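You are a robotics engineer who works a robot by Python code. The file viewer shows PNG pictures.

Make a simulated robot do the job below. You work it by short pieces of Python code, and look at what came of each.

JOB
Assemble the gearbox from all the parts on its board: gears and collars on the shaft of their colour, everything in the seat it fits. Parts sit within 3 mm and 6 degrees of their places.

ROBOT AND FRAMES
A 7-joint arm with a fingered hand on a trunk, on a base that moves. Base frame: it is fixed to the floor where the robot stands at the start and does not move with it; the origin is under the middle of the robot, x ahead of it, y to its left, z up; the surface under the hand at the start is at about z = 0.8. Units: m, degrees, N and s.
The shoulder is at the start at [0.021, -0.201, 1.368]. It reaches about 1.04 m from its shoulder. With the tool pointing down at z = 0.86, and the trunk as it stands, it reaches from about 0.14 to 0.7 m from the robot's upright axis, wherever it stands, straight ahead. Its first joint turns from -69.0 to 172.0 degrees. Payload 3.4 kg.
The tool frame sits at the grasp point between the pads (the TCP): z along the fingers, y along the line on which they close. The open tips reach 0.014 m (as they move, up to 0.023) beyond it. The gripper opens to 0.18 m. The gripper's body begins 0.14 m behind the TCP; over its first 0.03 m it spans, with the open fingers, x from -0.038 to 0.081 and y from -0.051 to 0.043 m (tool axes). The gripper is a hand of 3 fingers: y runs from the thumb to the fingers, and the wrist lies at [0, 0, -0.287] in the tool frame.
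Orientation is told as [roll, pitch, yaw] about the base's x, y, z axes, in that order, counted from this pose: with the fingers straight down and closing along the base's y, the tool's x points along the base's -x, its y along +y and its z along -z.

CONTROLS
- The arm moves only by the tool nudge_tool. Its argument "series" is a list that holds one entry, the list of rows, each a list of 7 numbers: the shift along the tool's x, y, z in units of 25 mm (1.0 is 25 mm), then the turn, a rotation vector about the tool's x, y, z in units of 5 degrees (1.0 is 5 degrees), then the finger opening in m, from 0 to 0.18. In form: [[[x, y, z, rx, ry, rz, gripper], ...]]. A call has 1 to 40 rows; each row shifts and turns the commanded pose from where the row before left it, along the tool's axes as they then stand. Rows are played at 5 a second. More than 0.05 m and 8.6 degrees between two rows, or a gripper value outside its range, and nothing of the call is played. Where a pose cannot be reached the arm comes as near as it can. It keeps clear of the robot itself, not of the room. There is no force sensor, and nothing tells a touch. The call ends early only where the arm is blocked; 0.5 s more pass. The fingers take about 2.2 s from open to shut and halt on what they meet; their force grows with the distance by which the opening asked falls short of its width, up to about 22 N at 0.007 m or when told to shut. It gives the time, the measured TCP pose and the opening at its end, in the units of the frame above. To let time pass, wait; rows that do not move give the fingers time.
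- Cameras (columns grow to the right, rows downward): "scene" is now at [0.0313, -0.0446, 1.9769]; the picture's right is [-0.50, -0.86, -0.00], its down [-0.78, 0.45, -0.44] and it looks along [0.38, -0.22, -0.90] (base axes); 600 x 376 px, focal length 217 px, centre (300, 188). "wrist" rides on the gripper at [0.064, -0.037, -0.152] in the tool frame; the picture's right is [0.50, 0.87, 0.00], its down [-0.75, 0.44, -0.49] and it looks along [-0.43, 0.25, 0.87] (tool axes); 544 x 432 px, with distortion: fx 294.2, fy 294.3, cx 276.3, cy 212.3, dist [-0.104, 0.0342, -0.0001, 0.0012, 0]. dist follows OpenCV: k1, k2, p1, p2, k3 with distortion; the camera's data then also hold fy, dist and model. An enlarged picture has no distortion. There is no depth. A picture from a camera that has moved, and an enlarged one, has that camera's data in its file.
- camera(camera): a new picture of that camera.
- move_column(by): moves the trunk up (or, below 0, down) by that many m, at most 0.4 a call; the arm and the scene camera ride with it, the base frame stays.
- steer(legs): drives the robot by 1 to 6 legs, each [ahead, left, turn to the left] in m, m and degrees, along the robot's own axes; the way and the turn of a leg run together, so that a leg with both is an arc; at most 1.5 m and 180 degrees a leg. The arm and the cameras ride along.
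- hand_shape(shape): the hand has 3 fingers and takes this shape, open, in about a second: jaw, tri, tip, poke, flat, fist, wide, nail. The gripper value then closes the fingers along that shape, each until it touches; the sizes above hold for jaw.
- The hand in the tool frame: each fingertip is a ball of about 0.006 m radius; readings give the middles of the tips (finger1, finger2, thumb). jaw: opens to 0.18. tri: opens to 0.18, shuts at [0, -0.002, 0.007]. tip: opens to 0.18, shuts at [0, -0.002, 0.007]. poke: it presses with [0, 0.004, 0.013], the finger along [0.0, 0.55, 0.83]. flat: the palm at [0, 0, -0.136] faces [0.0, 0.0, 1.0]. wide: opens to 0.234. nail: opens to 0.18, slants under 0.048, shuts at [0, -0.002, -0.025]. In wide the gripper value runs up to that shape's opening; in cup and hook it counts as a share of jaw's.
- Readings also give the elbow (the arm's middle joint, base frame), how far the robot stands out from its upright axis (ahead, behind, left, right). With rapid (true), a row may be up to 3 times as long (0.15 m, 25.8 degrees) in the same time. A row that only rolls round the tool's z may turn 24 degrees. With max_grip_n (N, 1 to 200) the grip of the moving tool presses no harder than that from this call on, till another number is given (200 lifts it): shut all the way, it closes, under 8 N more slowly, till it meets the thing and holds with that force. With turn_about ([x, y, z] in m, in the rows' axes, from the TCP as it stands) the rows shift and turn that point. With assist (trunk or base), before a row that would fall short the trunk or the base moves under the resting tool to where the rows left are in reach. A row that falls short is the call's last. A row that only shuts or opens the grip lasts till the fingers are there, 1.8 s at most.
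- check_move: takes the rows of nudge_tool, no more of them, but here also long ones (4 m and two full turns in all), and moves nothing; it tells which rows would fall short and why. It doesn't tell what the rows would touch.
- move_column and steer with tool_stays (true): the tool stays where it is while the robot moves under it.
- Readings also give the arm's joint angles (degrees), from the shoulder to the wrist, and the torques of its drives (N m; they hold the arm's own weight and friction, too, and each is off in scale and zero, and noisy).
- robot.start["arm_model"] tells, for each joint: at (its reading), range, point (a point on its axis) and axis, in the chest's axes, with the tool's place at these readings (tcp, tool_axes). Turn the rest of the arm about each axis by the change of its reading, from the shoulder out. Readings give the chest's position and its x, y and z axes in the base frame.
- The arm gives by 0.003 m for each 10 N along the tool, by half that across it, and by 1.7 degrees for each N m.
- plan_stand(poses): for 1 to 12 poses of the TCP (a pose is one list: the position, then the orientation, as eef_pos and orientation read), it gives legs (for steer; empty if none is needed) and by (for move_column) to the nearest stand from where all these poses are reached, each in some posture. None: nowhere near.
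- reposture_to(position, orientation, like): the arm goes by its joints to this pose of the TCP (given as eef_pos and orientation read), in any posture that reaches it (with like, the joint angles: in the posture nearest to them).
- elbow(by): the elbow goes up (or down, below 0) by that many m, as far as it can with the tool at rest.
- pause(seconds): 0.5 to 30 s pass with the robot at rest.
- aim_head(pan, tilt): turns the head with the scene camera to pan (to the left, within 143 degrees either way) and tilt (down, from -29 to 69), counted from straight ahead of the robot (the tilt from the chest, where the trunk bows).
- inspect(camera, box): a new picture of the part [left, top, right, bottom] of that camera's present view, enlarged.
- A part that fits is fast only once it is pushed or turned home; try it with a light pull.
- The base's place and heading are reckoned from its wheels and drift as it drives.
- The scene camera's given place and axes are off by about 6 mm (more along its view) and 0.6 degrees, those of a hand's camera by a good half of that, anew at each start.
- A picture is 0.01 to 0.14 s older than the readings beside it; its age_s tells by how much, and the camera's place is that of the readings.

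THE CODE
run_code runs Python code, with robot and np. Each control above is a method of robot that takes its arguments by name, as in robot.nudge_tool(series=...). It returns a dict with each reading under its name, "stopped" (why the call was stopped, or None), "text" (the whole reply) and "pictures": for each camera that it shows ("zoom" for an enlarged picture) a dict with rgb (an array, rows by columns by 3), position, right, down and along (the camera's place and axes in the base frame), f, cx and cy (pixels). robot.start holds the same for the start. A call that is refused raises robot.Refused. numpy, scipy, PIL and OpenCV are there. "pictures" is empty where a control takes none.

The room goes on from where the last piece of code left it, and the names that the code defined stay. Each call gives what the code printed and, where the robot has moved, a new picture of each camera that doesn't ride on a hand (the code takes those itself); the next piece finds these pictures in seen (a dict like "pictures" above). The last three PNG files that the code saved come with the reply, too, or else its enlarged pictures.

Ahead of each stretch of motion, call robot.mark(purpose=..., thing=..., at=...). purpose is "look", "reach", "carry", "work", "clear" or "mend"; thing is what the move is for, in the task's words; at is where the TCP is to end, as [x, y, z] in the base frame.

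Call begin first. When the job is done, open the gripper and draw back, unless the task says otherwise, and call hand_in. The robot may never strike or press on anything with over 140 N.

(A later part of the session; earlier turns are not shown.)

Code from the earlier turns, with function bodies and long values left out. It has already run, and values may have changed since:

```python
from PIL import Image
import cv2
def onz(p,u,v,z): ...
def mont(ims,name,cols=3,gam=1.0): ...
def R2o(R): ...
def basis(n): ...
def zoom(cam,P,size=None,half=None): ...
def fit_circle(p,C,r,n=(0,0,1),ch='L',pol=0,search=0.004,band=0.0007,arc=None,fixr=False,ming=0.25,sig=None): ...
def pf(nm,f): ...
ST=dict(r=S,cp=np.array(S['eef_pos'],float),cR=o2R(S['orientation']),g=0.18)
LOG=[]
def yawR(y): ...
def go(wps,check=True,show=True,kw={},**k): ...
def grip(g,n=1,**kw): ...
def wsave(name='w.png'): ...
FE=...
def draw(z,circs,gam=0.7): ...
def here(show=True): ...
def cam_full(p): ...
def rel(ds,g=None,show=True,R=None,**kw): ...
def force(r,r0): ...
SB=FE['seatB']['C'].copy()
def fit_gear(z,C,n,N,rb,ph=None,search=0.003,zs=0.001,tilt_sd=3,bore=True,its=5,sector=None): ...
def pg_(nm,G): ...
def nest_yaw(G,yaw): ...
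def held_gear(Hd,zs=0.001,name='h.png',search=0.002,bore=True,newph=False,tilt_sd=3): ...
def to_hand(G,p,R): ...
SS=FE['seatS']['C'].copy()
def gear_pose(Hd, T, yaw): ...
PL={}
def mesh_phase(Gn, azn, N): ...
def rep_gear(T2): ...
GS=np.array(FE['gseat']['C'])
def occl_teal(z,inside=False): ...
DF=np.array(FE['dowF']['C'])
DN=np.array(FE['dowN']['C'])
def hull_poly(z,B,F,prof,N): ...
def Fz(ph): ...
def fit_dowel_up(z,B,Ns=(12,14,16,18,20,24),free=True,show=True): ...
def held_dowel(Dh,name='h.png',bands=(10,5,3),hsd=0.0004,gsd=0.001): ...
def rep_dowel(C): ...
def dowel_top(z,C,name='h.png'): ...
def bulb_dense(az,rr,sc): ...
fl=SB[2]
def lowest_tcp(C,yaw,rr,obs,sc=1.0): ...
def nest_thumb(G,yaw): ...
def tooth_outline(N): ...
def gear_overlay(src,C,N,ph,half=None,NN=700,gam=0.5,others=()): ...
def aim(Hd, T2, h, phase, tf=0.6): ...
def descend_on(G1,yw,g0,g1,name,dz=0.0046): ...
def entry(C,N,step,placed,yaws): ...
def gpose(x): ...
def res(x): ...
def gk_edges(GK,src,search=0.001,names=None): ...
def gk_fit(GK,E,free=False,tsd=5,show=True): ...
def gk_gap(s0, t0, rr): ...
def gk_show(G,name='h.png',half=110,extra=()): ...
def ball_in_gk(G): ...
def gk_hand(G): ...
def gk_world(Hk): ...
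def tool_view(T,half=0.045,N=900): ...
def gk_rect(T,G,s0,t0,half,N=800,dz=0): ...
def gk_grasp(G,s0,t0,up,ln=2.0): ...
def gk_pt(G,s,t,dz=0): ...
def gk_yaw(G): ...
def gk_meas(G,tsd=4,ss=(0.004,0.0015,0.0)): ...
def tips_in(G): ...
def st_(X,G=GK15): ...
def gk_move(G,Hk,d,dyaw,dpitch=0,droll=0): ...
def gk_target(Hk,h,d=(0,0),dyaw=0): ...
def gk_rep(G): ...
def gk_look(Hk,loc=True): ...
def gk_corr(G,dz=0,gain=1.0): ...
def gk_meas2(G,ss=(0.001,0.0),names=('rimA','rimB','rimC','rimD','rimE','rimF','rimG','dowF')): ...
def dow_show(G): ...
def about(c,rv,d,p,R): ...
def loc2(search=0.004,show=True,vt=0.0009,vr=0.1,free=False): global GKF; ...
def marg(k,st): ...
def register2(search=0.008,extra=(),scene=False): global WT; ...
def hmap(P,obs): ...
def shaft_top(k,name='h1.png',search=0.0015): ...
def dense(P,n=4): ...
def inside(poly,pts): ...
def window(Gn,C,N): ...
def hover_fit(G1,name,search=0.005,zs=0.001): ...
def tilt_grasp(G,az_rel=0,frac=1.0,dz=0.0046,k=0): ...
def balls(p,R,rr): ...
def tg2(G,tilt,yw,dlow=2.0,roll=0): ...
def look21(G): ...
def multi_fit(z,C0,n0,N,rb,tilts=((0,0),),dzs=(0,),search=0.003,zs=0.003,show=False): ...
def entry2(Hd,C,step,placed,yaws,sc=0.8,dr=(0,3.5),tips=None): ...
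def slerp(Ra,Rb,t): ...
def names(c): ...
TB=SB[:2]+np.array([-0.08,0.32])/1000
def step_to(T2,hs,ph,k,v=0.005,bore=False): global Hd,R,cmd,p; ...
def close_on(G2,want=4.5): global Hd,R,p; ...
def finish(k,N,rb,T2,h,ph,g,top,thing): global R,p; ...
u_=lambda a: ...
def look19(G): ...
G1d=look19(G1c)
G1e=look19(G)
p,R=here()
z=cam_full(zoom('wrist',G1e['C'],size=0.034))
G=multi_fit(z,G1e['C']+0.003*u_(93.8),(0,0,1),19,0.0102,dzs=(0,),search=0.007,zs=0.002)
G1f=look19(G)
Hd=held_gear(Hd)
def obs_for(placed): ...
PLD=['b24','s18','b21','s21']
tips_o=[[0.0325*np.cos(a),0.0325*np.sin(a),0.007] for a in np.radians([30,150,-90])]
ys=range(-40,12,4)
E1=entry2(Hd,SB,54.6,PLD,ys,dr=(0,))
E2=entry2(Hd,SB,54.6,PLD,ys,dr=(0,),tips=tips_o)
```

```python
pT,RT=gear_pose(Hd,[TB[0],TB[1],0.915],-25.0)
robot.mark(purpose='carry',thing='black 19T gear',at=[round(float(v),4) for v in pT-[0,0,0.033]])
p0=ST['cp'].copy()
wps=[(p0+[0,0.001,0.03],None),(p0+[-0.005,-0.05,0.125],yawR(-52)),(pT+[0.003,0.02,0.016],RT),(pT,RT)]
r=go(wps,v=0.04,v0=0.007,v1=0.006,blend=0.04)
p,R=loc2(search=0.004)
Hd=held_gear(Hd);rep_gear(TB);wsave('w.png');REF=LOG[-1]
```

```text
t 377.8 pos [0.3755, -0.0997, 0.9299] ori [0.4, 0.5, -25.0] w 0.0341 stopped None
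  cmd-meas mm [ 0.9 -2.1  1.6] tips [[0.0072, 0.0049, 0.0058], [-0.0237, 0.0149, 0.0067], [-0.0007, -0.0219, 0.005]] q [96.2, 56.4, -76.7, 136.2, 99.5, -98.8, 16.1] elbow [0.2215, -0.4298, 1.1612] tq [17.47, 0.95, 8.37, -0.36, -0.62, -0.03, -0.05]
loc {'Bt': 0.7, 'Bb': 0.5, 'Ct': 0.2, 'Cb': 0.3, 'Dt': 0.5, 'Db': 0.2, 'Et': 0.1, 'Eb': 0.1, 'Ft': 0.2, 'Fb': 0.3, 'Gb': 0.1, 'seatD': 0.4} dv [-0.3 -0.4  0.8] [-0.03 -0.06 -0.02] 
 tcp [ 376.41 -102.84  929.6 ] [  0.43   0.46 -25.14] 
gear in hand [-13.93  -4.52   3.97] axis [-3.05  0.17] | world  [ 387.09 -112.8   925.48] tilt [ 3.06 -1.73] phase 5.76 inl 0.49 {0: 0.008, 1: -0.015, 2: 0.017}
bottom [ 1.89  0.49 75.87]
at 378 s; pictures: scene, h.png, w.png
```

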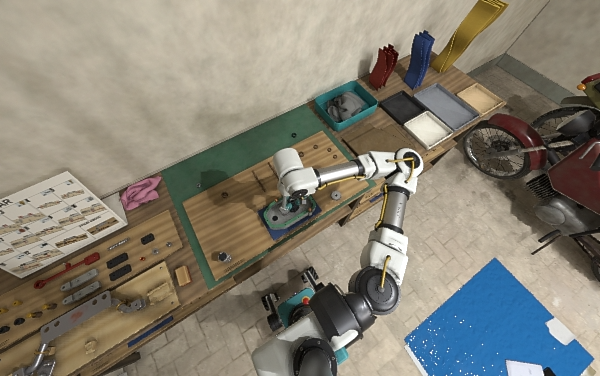

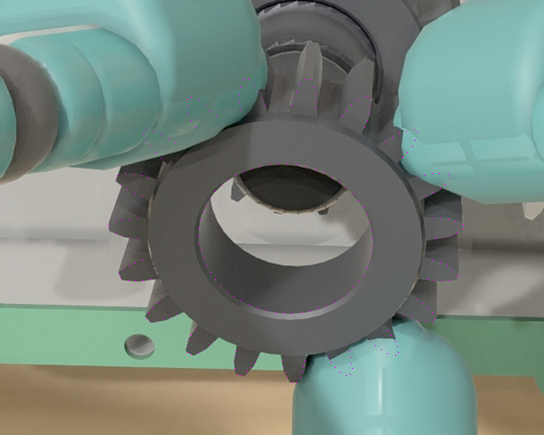

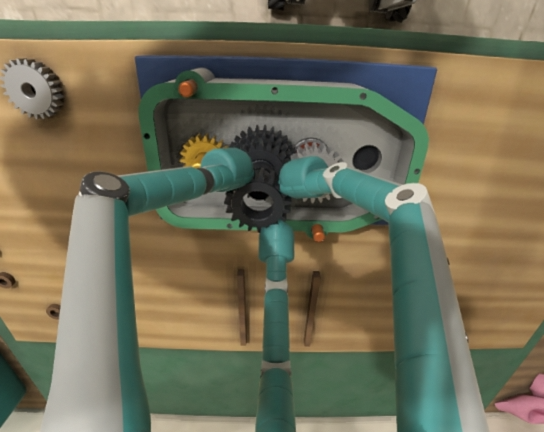

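```python
z=cam_full(zoom('wrist',p+R@Hd['off'],size=0.028))
G=multi_fit(z,p+R@Hd['off'],(0,0,1),19,0.0102,tilts=[(a,b) for a in(-6,0,6,12) for b in(-8,-2,4)],dzs=(-2,2),search=0.003,zs=0.004)
pg_('b19',G);Image.fromarray(cv2.resize(G['im'],None,fx=2,fy=2,interpolation=cv2.INTER_NEAREST)).save('h.png')
def tips_on(G):
    for tp in LOG[-1]['fingertips']:
        d=ST['cp']+ST['cR']@np.array(tp)-G['C'];e=d-G['n']*(d@G['n']);az=np.degrees(np.arctan2(e[1],e[0]));st=360/G['N']
        print('depth',round(-d@G['n']*1000,1),'radial',round(np.linalg.norm(e)*1000,1),'az',round(az,1),'off gap',round((az-np.degrees(G['ph']))%st-st/2,1),end='; ')
    print()
tips_on(G);print(to_hand(G,p,R)['off']*1000)
zs_=zoom('scene',G['C'],half=25);Image.fromarray(cv2.resize(zs_['rgb'],None,fx=2,fy=2,interpolation=cv2.INTER_CUBIC)).save('b.png')
```

```text
b19 [ 387.11 -112.84  925.47] tilt [ 3.12 -1.97] phase 5.9 inl 0.62 {0: 0.005, 1: -0.015, 2: 0.002}
depth 3.0 radial 23.1 az 130.7 off gap 1.6; depth 2.2 radial 21.8 az 38.0 off gap 3.7; depth 1.7 radial 21.8 az -152.3 off gap 2.8; 
[-13.9664487   -4.53838879   3.98355125]
at 378 s; pictures: h.png, b.png
```

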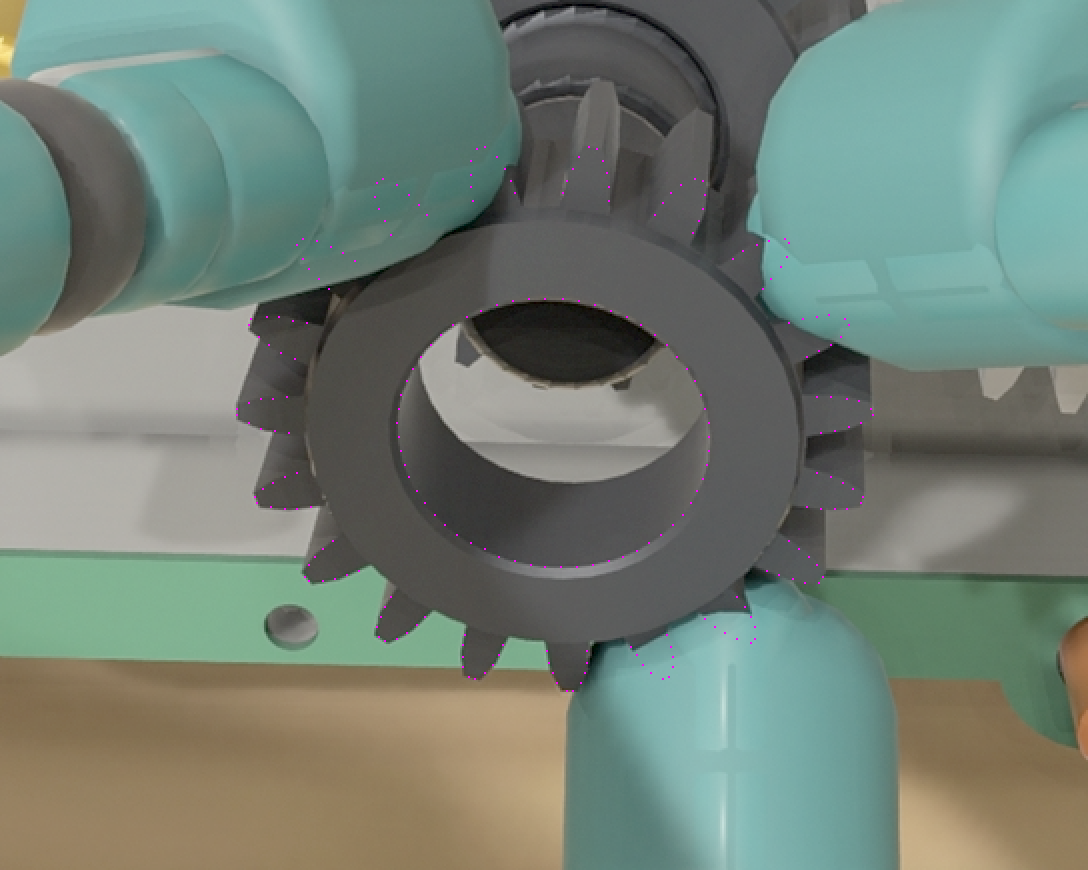

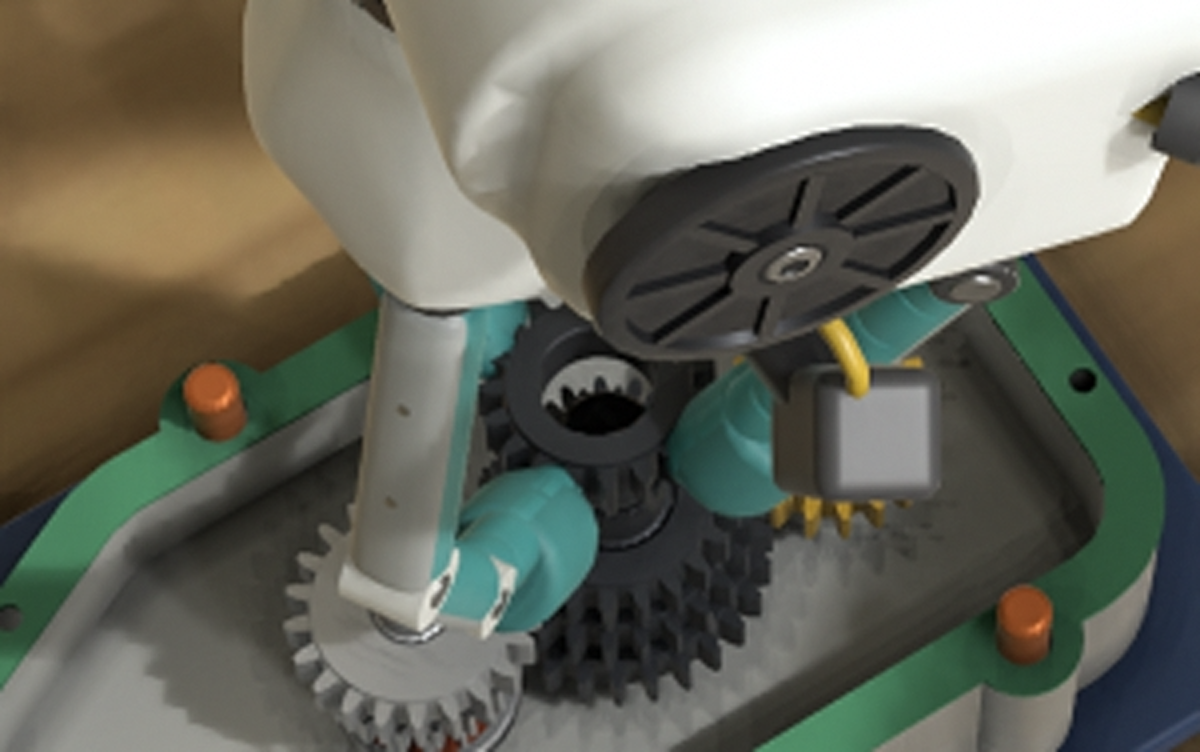

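```python
Hd=dict(to_hand(G,p,R),G=G);PHB=5.0
A=[aim(Hd,TB,73.5,PHB,tf=1.0),aim(Hd,TB,65,PHB,tf=1.0)];print(np.round(R2o(A[1][1]),2))
r=go(A,v=0.005,v0=0.003,v1=0.003,blend=0.001,wmax=2.0);print(force(LOG[-1],REF))
cmd=(ST['cp'].copy(),ST['cR'].copy())
p,R=loc2(search=0.003,show=False);Hd=held_gear(Hd,search=0.003);rep_gear(TB);tips_on(Hd['G'])
```

```text
[-2.000e-02 -3.200e+00 -2.598e+01]
t 379.1 pos [0.3735, -0.1007, 0.9196] ori [0.2, -3.3, -25.6] w 0.0335 stopped None
  cmd-meas mm [ 0.3 -1.9 -1.8] tips [[0.0072, 0.0049, 0.0058], [-0.0237, 0.0149, 0.0067], [0.0004, -0.0224, 0.006]] q [95.1, 56.4, -78.1, 139.8, 94.5, -98.7, 19.5] elbow [0.2196, -0.4278, 1.1529] tq [17.46, 1.09, 8.62, -0.59, -0.64, 0.13, -0.09]
[-0.2 -0.5 -0.1]
gear in hand [-14.03  -4.4    4.43] axis [-2.85 -0.48] | world  [ 384.22 -112.97  914.59] tilt [-0.63 -0.35] phase 4.75 inl 0.63 {0: 0.006, 1: -0.017, 2: -0.019}
bottom [-2.000e-01  3.000e-02  6.495e+01]
depth 2.5 radial 23.1 az 130.5 off gap 2.6; depth 1.9 radial 21.6 az 37.4 off gap 4.2; depth 2.1 radial 23.0 az -154.3 off gap 2.0;
at 379 s; pictures: scene, h.png
```

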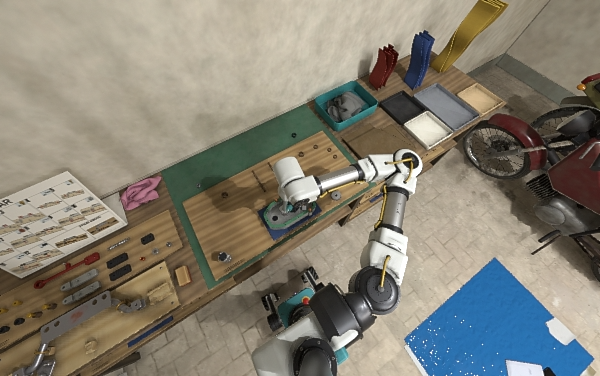

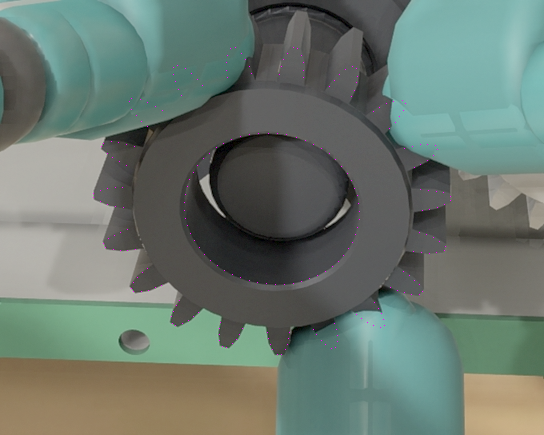

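```python
print(entry2(Hd,SB,54.6,PLD,[-28,-26,-24,-22],dr=(0,)),entry2(Hd,SB,54.6,PLD,[-28,-26,-24],dr=(0,),tips=tips_o))
PHB=4.6
d=step_to(TB,[62,56.8],PHB,'B',v=0.004);o=shaft_top('B');tips_on(Hd['G'])
```

```text
{-28: (9.4, 2.5), -26: (9.4, 4.5), -24: (9.6, 6.5), -22: (9.9, 8.5)} {-28: (10.7, 2.5), -26: (11.8, 4.5), -24: (13.0, 6.5)}
force [ 0.4 -0.5 -0.9] w 0.0338
gear in hand [-13.68  -4.33   4.26] axis [-2.46 -0.57] | world  [ 383.82 -112.7   906.24] tilt [-0.72  0.1 ] phase 4.63 inl 0.51 {0: 0.009, 1: -0.019}
bottom [-0.58  0.21 56.61]
shaft top off [-0.21  0.48] rms 0.055 1.0
depth 2.5 radial 22.7 az 129.9 off gap 2.1; depth 2.2 radial 21.7 az 36.0 off gap 2.9; depth 0.9 radial 22.3 az -153.0 off gap 3.4;
at 381 s; pictures: scene, h.png, h1.png
```

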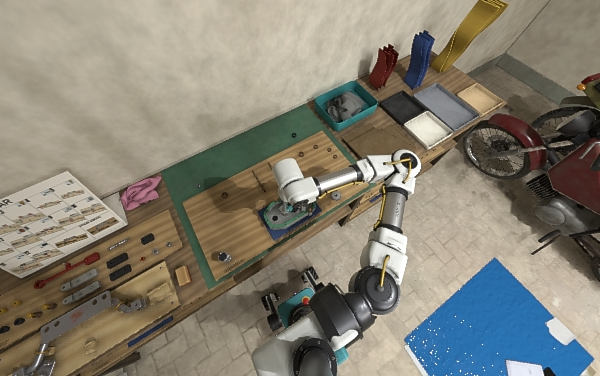

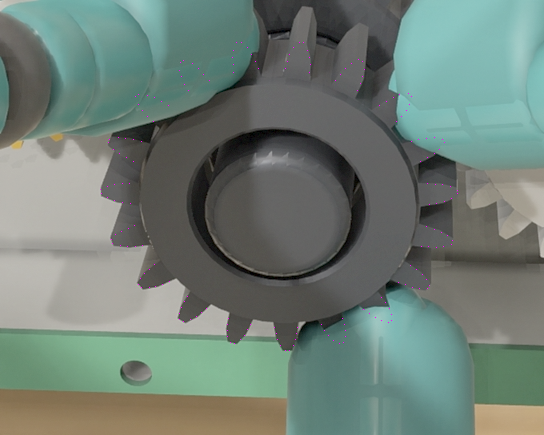

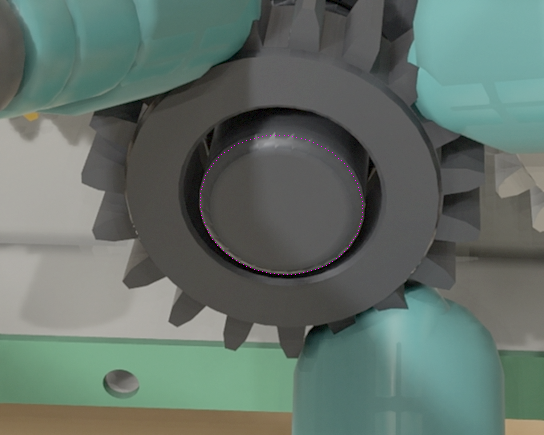

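```python
TB=SB[:2]+np.array([-0.15,0.4])/1000
d=step_to(TB,[55.8,51.3],PHB,'B',v=0.002);tips_on(Hd['G'])
```

```text
force [-1.5  1.6  2.2] w 0.0057
gear in hand [-12.24  -5.26   4.17] axis [-3.31  0.9 ] | world  [ 382.67 -111.49  901.95] tilt [1.11 0.74] phase 2.93 inl 0.18 {0: -0.013, 1: 0.01}
bottom [-2.04  1.21 52.31]
depth 4.0 radial 16.5 az 128.6 off gap 2.5; depth 3.4 radial 13.3 az 85.7 off gap -2.5; depth 5.1 radial 13.4 az -174.3 off gap 2.7;
at 382 s; pictures: scene, h.png
```

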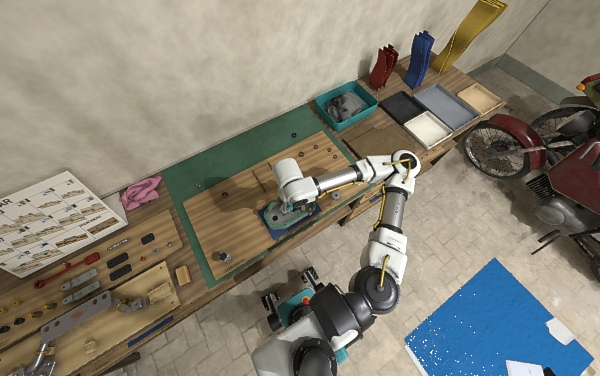

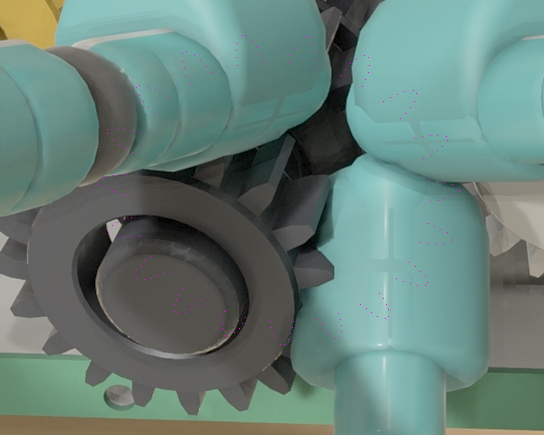

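```python
print(LOG[-1]['text'][:420]);print('cmd',np.round(cmd[0]*1000,1),np.round(R2o(cmd[1]),1))
p,R=loc2(search=0.004);wsave('w.png')
z=cam_full(zoom('wrist',[SB[0],SB[1],0.89],size=0.06));Image.fromarray(cv2.resize(draw(z,[(SB+[0,0,0.0696],0.0083),(SS+[0,0,0.0684],0.0049)],gam=0.6),None,fx=2,fy=2,interpolation=cv2.INTER_CUBIC)).save('h.png')
zs_=cam_full(zoom('scene',[SB[0],SB[1],0.88],half=25));Image.fromarray(cv2.resize(draw(zs_,[(SB+[0,0,0.0696],0.0083),(SS+[0,0,0.0684],0.0049)],gam=0.6),None,fx=2,fy=2,interpolation=cv2.INTER_CUBIC)).save('b.png')
```

```text
t: 381.8
eef_pos: [0.374, -0.0993, 0.9064]
orientation: [-0.2, -2.6, -26.1]
width: 0.0057
shape: jaw
fingertips: [[0.0029, 0.0017, 0.0074], [-0.0071, 0.007, 0.0075], [-0.0006, -0.0124, 0.0085]]
joint angles: [93.7, 56.1, -79.0, 139.2, 93.1, -98.1, 19.5]
joint torques: [16.91, 2.46, 7.78, -0.83, -0.93, -0.39, -0.04]
elbow: [0.2228, -0.4277, 1.1477]
joints allow a turn about the tool's z of: [150.0, -190.0]
trunk trave
cmd [ 373.9 -102.8  904.5] [ -0.5  -2.7 -26.3]
loc {'Bt': 0.5, 'Bb': 0.5, 'Ct': 0.1, 'Cb': 0.1, 'Dt': 0.4, 'Db': 0.1, 'Et': 0.2, 'Eb': 0.2, 'Ft': 0.2, 'Fb': 0.2, 'seatD': 0.2} dv [-0.8 -0.1  1.8] [-0.12 -0.02 -0.05] 
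 tcp [ 373.85 -101.27  905.53] [ -0.26  -2.65 -26.18]
at 382 s; pictures: w.png, h.png, b.png
```

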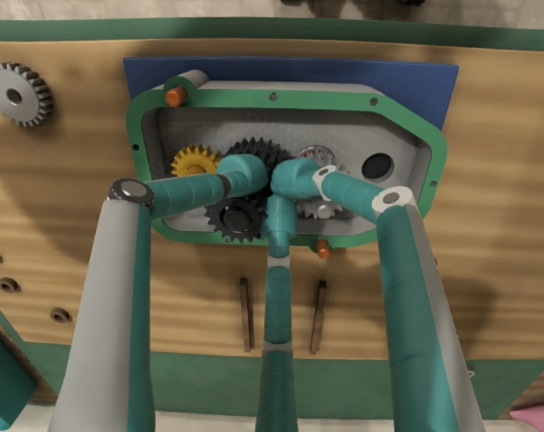

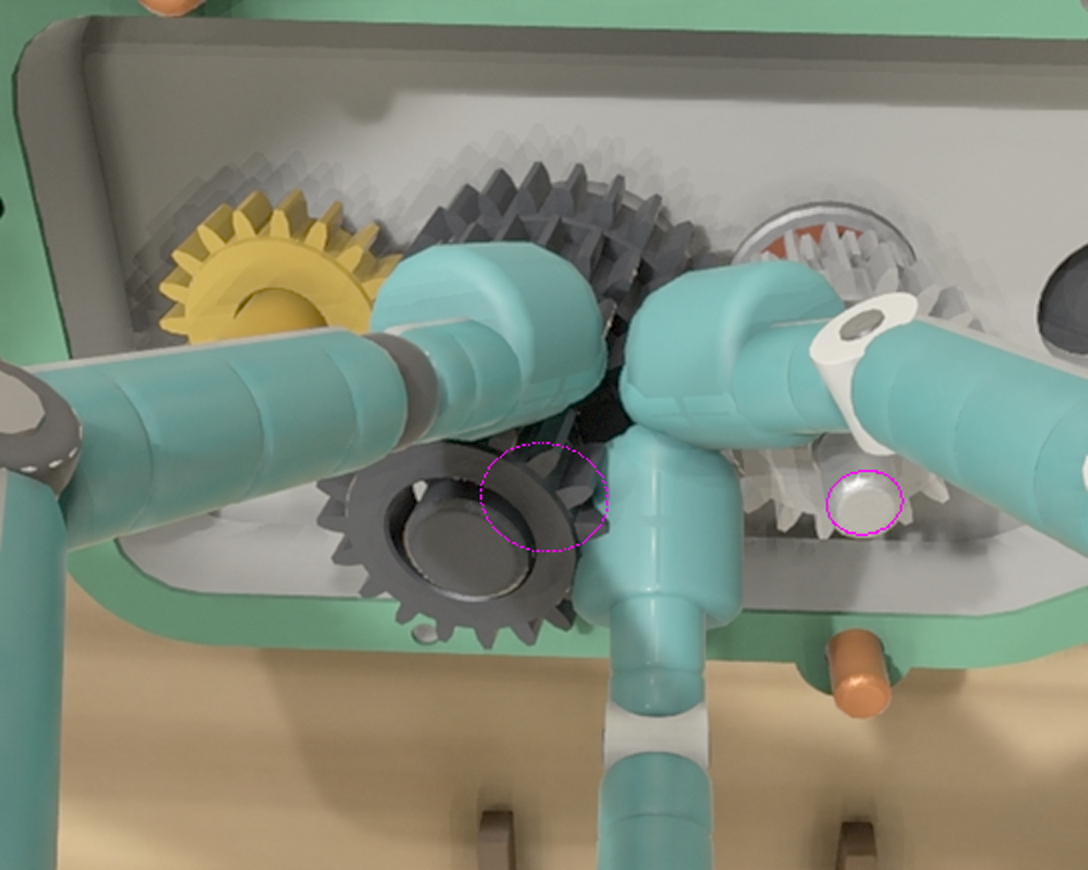

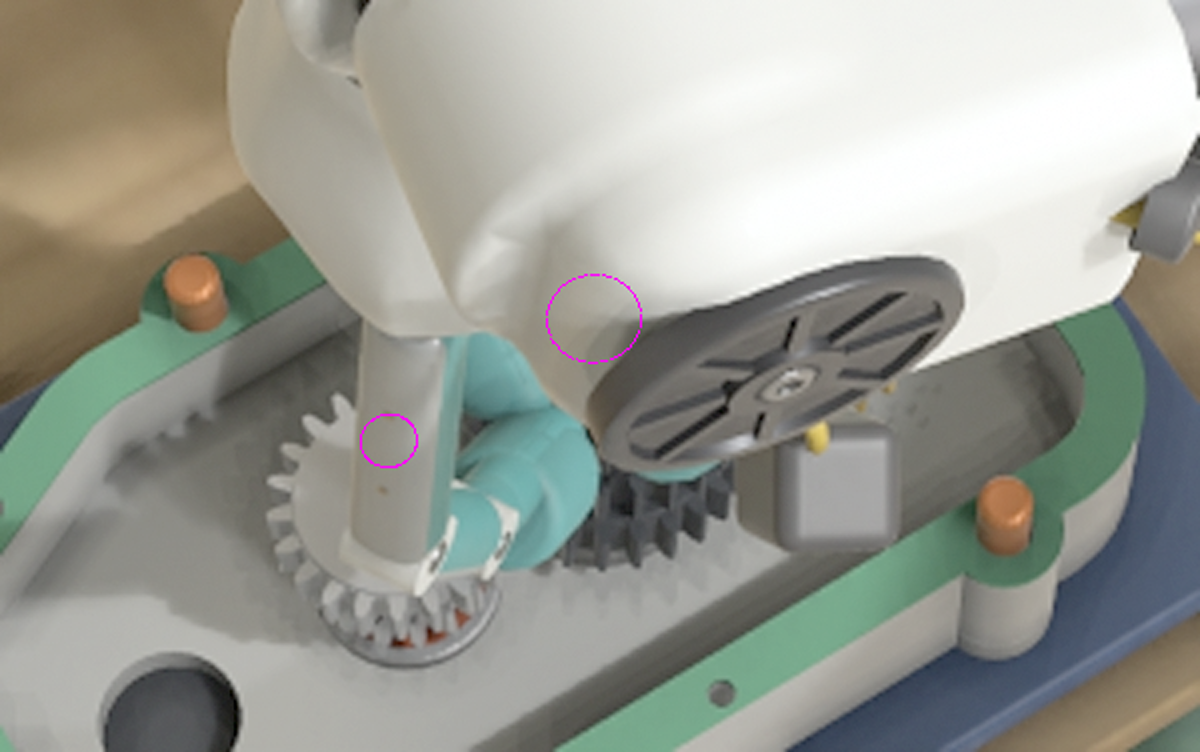

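```python
z=cam_full(zoom('wrist',[SB[0],SB[1],0.89],size=0.06))
Ct=onz(z,467/2,548/2,0.906);print('shaft top approx',np.round(Ct*1000,1),np.round((Ct-SB)*1000,1))
nS=(Ct-SB+[0,0,0.004]);nS/=np.linalg.norm(nS)
z=cam_full(zoom('wrist',Ct,size=0.028))
G=multi_fit(z,Ct+[-0.001,0.001,-0.001],nS,19,0.0102,tilts=[(a,b) for a in(-7,0,7) for b in(-7,0,7)],dzs=(-2,2),search=0.003,zs=0.004)
pg_('b19',G);tips_on(G);G19t=G
a,b,_=basis(nS);dv=Ct-z['position'];az=np.degrees(np.arctan2(dv@b,dv@a))
f=fit_circle(z,Ct,0.0083,n=nS,arc=[az-85,az+85],search=0.002,band=0.0004,fixr=True);pf('top',f)
im1=G['im'].copy();im2=draw(z,[(f['C'],0.0083,nS)],gam=0.5)
z2=cam_full(zoom('wrist',SB+[-0.015,0,0.015],size=0.03));z3=cam_full(zoom('wrist',PL['g19']['C'],size=0.03))
Gg=fit_gear(z3,PL['g19']['C'],(0,0,1),19,0.0076,search=0.002,zs=0.001,tilt_sd=3,bore=False);pg_('gold',Gg)
mont([im1,im2,draw(z2,[(SB+[0,0,0.002],0.0235)],gam=0.5),Gg['im']],'a.png',cols=2)
print(FE['seatB'])
```

```text
shaft top approx [ 394.1 -123.6  906. ] [  9.5 -10.4  68.4]
b19 [ 393.27 -124.57  905.52] tilt [ 6.34 -7.9 ] phase 9.45 inl 0.53 {0: 0.012, 1: -0.019, 2: 0.02}
depth 13.3 radial 31.5 az 129.0 off gap -3.6; depth 11.8 radial 26.4 az 108.7 off gap -4.9; depth 12.5 radial 25.0 az 156.2 off gap 4.7; 
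top [ 394.72 -124.06  905.85] r 8.3 rms 0.065 frac 0.72
gold [ 387.51 -160.75  856.95] tilt [ 0.6  -3.01] phase 7.19 inl 0.42 {0: 0.02, 1: -0.012}
{'C': array([ 0.38463124, -0.11325109,  0.83763669]), 'r': np.float64(0.020034054336901672), 'ch': 'L', 'pol': 1, 'sd': array([7.52689084e-04, 5.64690755e-04, 1.33260040e-03, 5.61940955e-05])}
at 382 s; pictures: a.png
```

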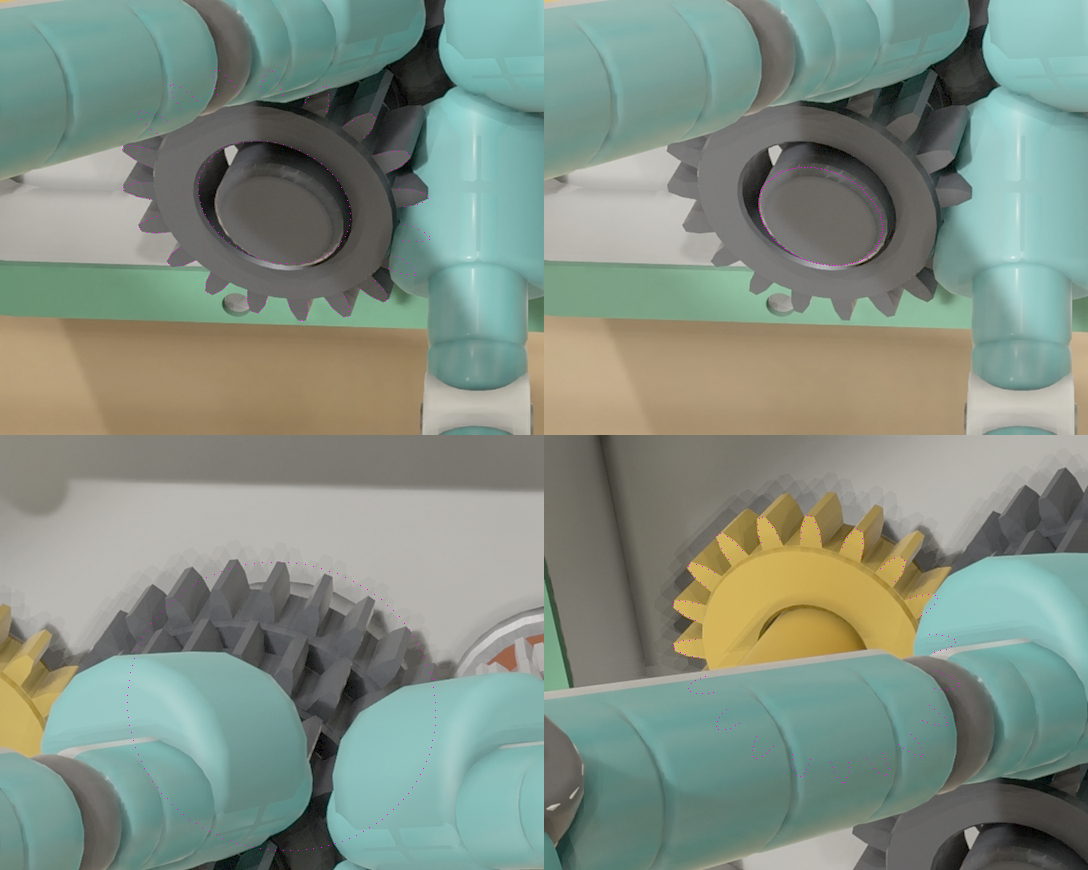

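```python
robot.mark(purpose='mend',thing='black shaft',at=[0.366,-0.096,0.906])
e=u_(142)
ST['cp'],ST['cR']=p,R
r=rel([e*2,e*4.5,e*7]);print(force(LOG[-1],REF))
cmd=(ST['cp'].copy(),ST['cR'].copy())
p,R=loc2(search=0.003)
z=cam_full(zoom('wrist',[SB[0],SB[1],0.89],size=0.05));Image.fromarray(cv2.resize(draw(z,[(SB+[0,0,0.0696],0.0083),(SS+[0,0,0.0684],0.0049)],gam=0.6),None,fx=2,fy=2,interpolation=cv2.INTER_CUBIC)).save('h.png')
```

```text
t 382.9 pos [0.3685, -0.0964, 0.9053] ori [-0.2, -2.6, -26.1] w 0.0 stopped None
  cmd-meas mm [-0.2 -0.6  0.2] tips [[0.005, 0.0015, 0.0079], [-0.0009, 0.0044, 0.0067], [0.0007, -0.0053, 0.0066]] q [93.6, 55.9, -79.0, 140.2, 93.0, -98.1, 20.7] elbow [0.226, -0.4246, 1.1437] tq [16.95, 1.72, 8.63, -0.47, -0.46, -0.19, 0.0]
[ 0.6  0.6 -0.1]
loc {'Bt': 0.5, 'Bb': 0.5, 'Ct': 0.3, 'Cb': 0.2, 'Dt': 0.2, 'Db': 0.1, 'Et': 0.2, 'Eb': 0.2, 'Ft': 0.3, 'Fb': 0.2} dv [-1.3 -0.2  1.2] [-0.08 -0.02 -0.12] 
 tcp [368.75 -98.22 904.1 ] [ -0.27  -2.6  -26.19]
at 383 s; pictures: scene, h.png
```

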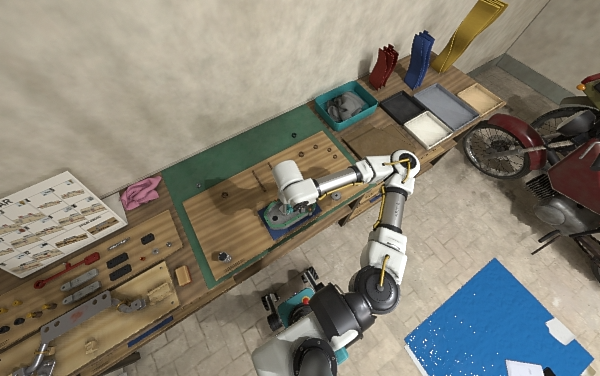

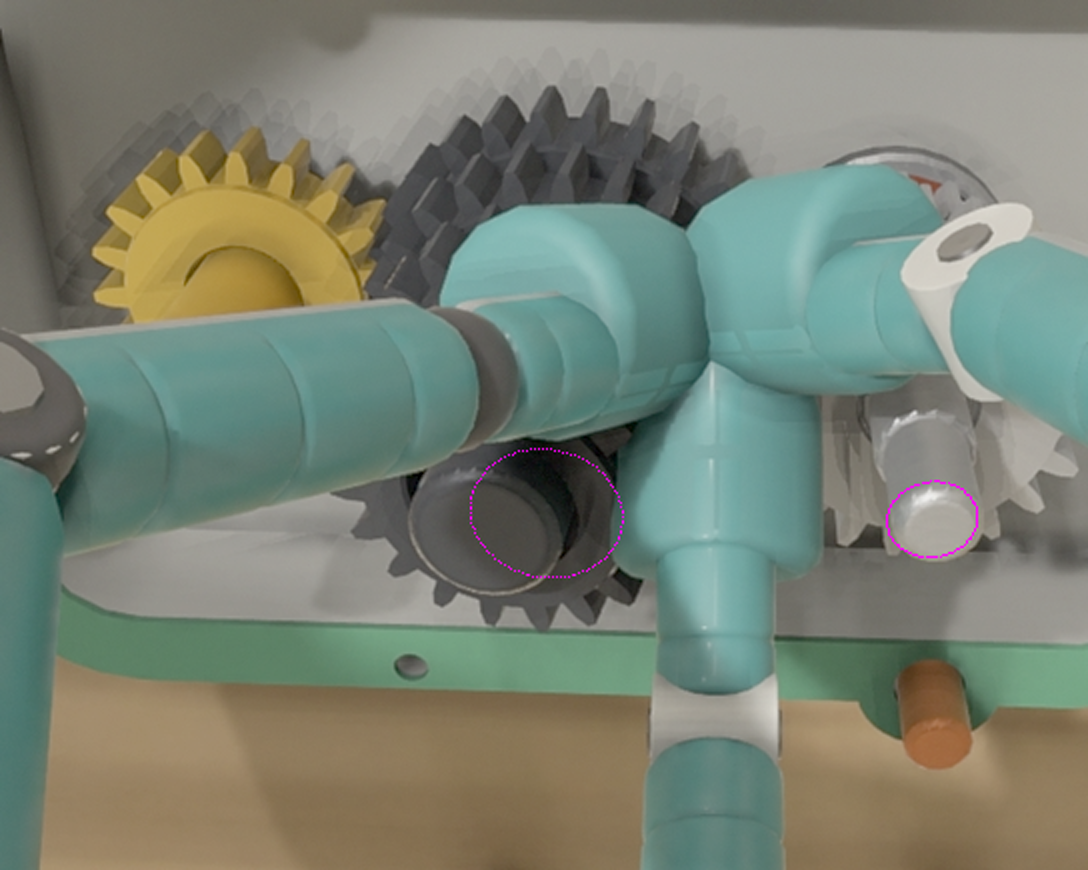

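```python
robot.mark(purpose='mend',thing='black shaft',at=[0.367,-0.097,0.934])
ST['cp'],ST['cR']=p,R
r=go([(p+[-0.001,0.0015,0.01],None),(p+[-0.001,0.0015,0.032],yawR(-26))],v=0.012,v0=0.004,v1=0.006,blend=0.004);print(force(LOG[-1],REF))
p,R=loc2(search=0.003)
z=cam_full(zoom('wrist',[SB[0],SB[1],0.88],size=0.05));Image.fromarray(cv2.resize(draw(z,[(SB+[0,0,0.0696],0.0083),(SS+[0,0,0.0684],0.0049)],gam=0.6),None,fx=2,fy=2,interpolation=cv2.INTER_CUBIC)).save('h.png')
zs_=cam_full(zoom('scene',[SB[0],SB[1],0.88],half=25));Image.fromarray(cv2.resize(draw(zs_,[(SB+[0,0,0.0696],0.0083),(SS+[0,0,0.0684],0.0049)],gam=0.6),None,fx=2,fy=2,interpolation=cv2.INTER_CUBIC)).save('b.png')
```

```text
t 384.4 pos [0.3678, -0.0927, 0.937] ori [0.0, -0.1, -25.7] w 0.0 stopped None
  cmd-meas mm [-0.  -4.  -0.9] tips [[0.005, 0.0015, 0.0079], [-0.0009, 0.003, 0.0062], [0.0007, -0.0053, 0.0066]] q [96.5, 55.3, -75.6, 137.6, 100.5, -100.0, 19.2] elbow [0.2287, -0.4262, 1.1601] tq [18.41, 0.32, 8.84, -1.18, -0.35, 0.02, -0.03]
[ 1.3 -0.4 -2.4]
loc {'Bt': 0.6, 'Bb': 0.6, 'Ct': 0.4, 'Cb': 0.3, 'Dt': 0.5, 'Db': 0.2, 'Et': 0.2, 'Eb': 0.2, 'Ft': 0.2, 'Fb': 0.1, 'Gt': 0.7, 'Gb': 0.1} dv [-1.3 -0.6  1. ] [-0.08  0.06 -0.04] 
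 tcp [367.83 -95.74 936.34] [ -0.    -0.16 -25.72]
at 384 s; pictures: scene, h.png, b.png
```

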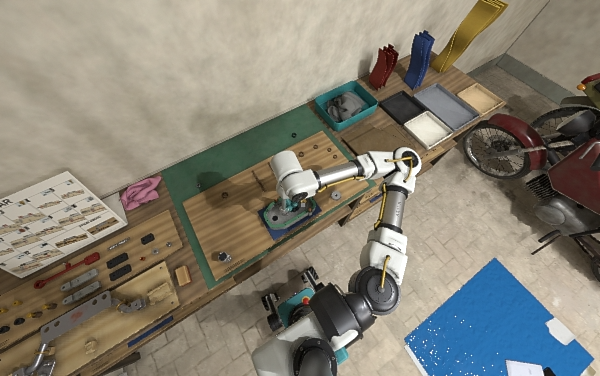

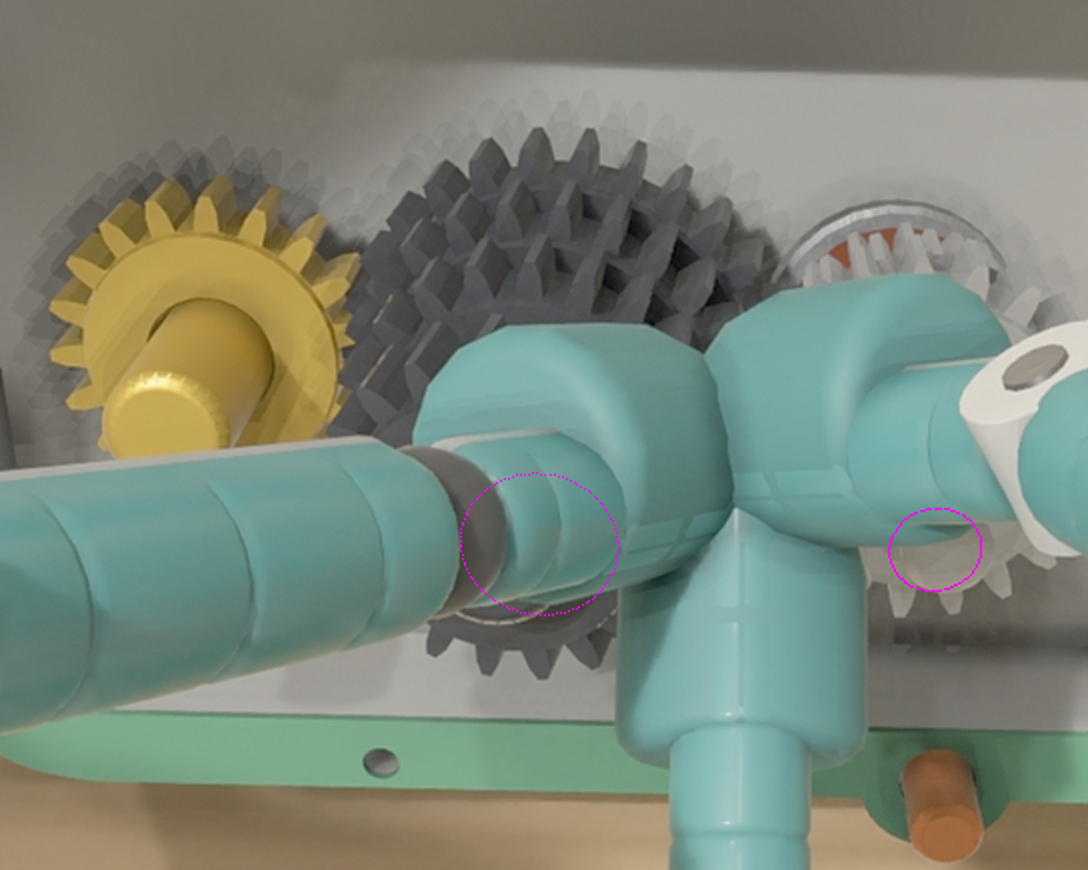

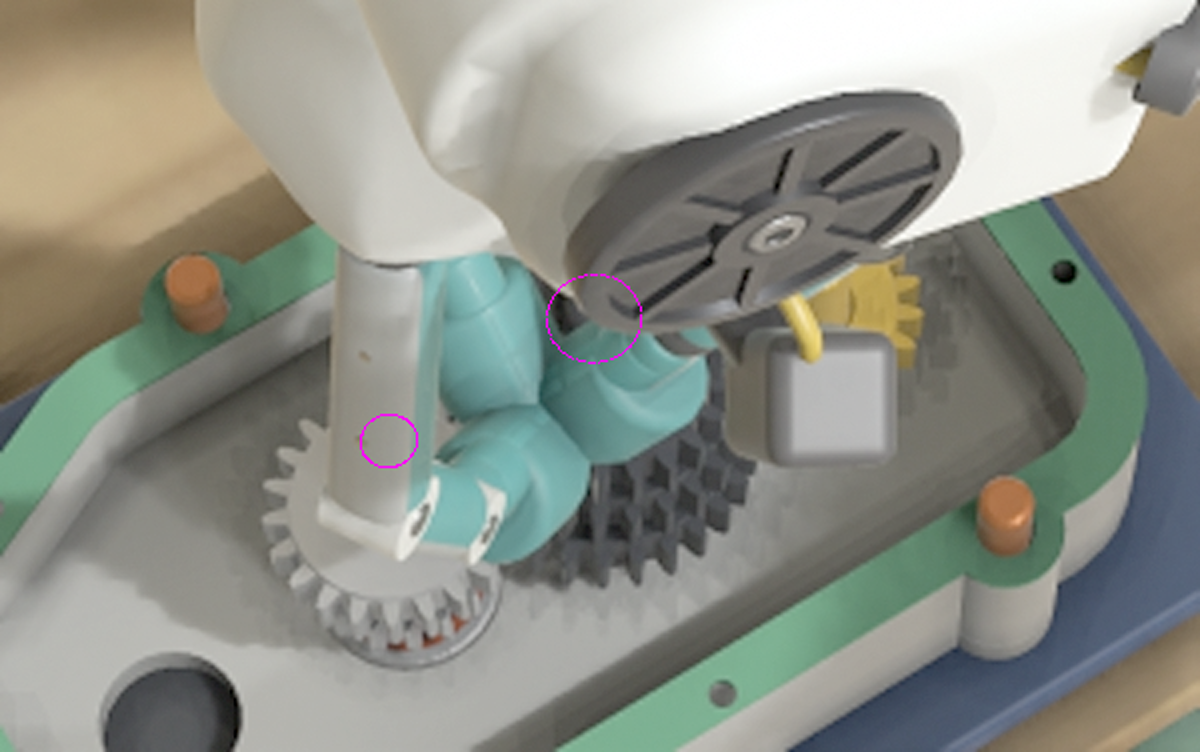

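```python
robot.mark(purpose='mend',thing='black shaft',at=[0.386,-0.116,0.93])
r=go([(np.array([0.386,-0.116,0.931]),yawR(-24),0.05)],v=0.008,v0=0.005,v1=0.005)
p,R=loc2(search=0.003)
z=cam_full(zoom('wrist',[SB[0],SB[1],0.88],size=0.05));Image.fromarray(cv2.resize(draw(z,[(SB+[0,0,0.0696],0.0083),(SS+[0,0,0.0684],0.0049)],gam=0.6),None,fx=2,fy=2,interpolation=cv2.INTER_CUBIC)).save('a.png')
z=cam_full(zoom('wrist',SB+[0.001,-0.003,0.0546],size=0.027))
G=multi_fit(z,SB+[0.001,-0.003,0.0546],(0,0,1),19,0.0102,tilts=[(0,0),(2,-3),(3,-6)],dzs=(0,),search=0.003,zs=0.003);pg_('b19',G);print(np.round((G['C']-SB)*1000,2));Image.fromarray(G['im']).save('h.png');G19t=G
o=shaft_top('B',search=0.007)
```

```text
t 385.8 pos [0.3856, -0.1142, 0.9317] ori [0.1, 0.1, -24.0] w 0.0505 stopped None
  cmd-meas mm [ 0.4 -1.8 -0.7] tips [[0.0273, 0.015, 0.0074], [-0.0269, 0.0157, 0.0064], [0.0003, -0.031, 0.0066]] q [96.9, 57.5, -77.2, 134.7, 99.4, -99.3, 12.5] elbow [0.2188, -0.4329, 1.1597] tq [17.61, 0.91, 8.79, -0.45, -0.52, 0.06, -0.06]
loc {'Bt': 0.6, 'Bb': 0.4, 'Ct': 0.2, 'Cb': 0.2, 'Dt': 0.4, 'Db': 0.1, 'Et': 0.1, 'Eb': 0.1, 'Ft': 0.3, 'Fb': 0.1, 'Gt': 0.3, 'Gb': 0.1} dv [-0.4 -0.4 -0.1] [-0.07  0.04 -0.04] 
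 tcp [ 385.81 -117.1   930.84] [ 2.000e-02  1.300e-01 -2.406e+01] 
b19 [ 387.06 -119.09  899.84] tilt [  7.44 -10.55] phase 16.51 inl 0.71 {0: -0.002, 1: -0.023, 2: 0.06}
[ 2.43 -5.84 62.2 ]
shaft top off [ 1.66 -4.97] rms 0.065 0.95
at 386 s; pictures: scene, a.png, h.png, h1.png
```

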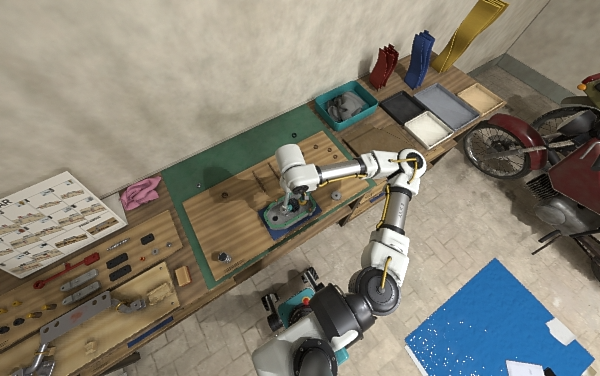

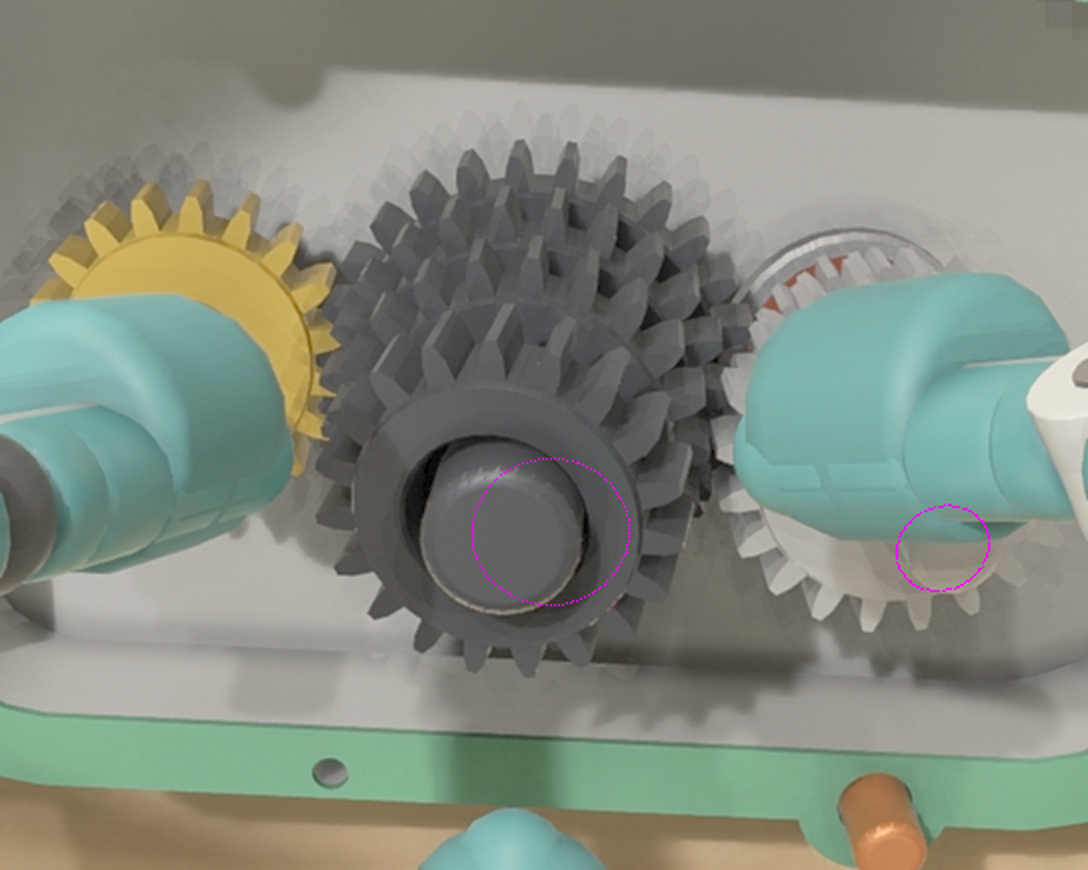

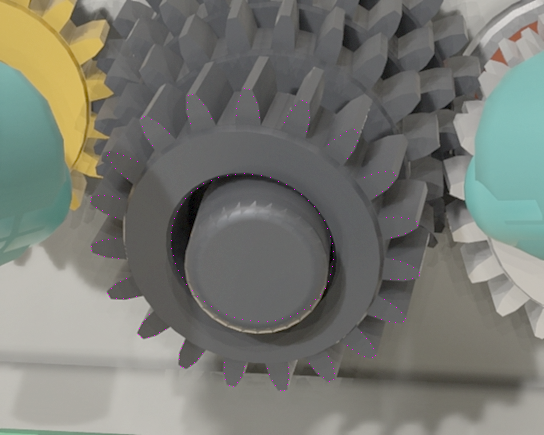

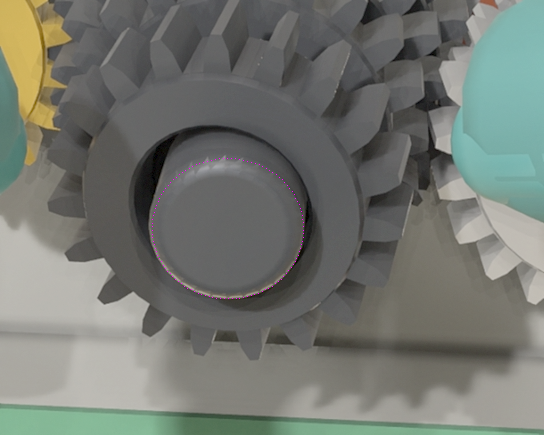

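```python
ims=[]
nS=np.array([0.022,-0.067,1]);nS/=np.linalg.norm(nS)
for k,N,rb,C,n in [('b21',21,0.0112,SB+[0,0,-0.004]+nS*0.0466,nS),('b24',24,0.0122,SB+[0,0,-0.004]+nS*0.0346,nS),('b27',27,0.0132,SB+[0,0,-0.004]+nS*0.0226,nS),('s21',21,0.00715,PL['s21']['C'],(0,0,1)),('g19',19,0.0076,PL['g19']['C'],(0,0,1))]:
    z=cam_full(zoom('wrist',C,size=(N+7)/1000));G=fit_gear(z,C,n,N,rb,search=0.0012,zs=0.001,tilt_sd=1,bore=False);pg_(k,G);print('   ',np.round((G['C']-PL[k]['C'])*1000,2));ims.append(G['im'])
z=cam_full(zoom('wrist',(SB+SS)/2+[-0.004,0.002,0.025],half=46));ims.append((255*(z['rgb']/255.)**.55).astype(np.uint8))
mont(ims,'a.png',cols=3)
Image.fromarray(cv2.resize(ims[-1],None,fx=2,fy=2,interpolation=cv2.INTER_CUBIC)).save('h.png')
```

```text
b21 [ 385.59 -116.85  880.98] tilt [ 0.97 -3.64] phase 9.73 inl 0.52 {0: -0.006, 1: 0.008}
    [ 1.3  -4.05  0.6 ]
b24 [ 385.46 -115.99  868.82] tilt [ 1.37 -3.91] phase 12.33 inl 0.5 {0: -0.003, 1: 0.016}
    [ 0.82 -3.32  0.61]
b27 [ 385.12 -114.63  856.86] tilt [ 1.39 -4.08] phase 4.36 inl 0.46 {0: 0.006, 1: -0.009}
    [ 0.58 -1.42  0.58]
s21 [382.35 -70.14 880.2 ] tilt [0.01 0.1 ] phase 16.58 inl 0.44 {0: -0.005, 1: -0.016}
    [-0.65  0.96 -0.13]
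g19 [ 386.65 -159.47  856.61] tilt [0.15 0.03] phase 8.98 inl 0.47 {0: -0.004, 1: -0.016}
    [ 0.01 -0.23 -0.  ]
at 386 s; pictures: a.png, h.png
```

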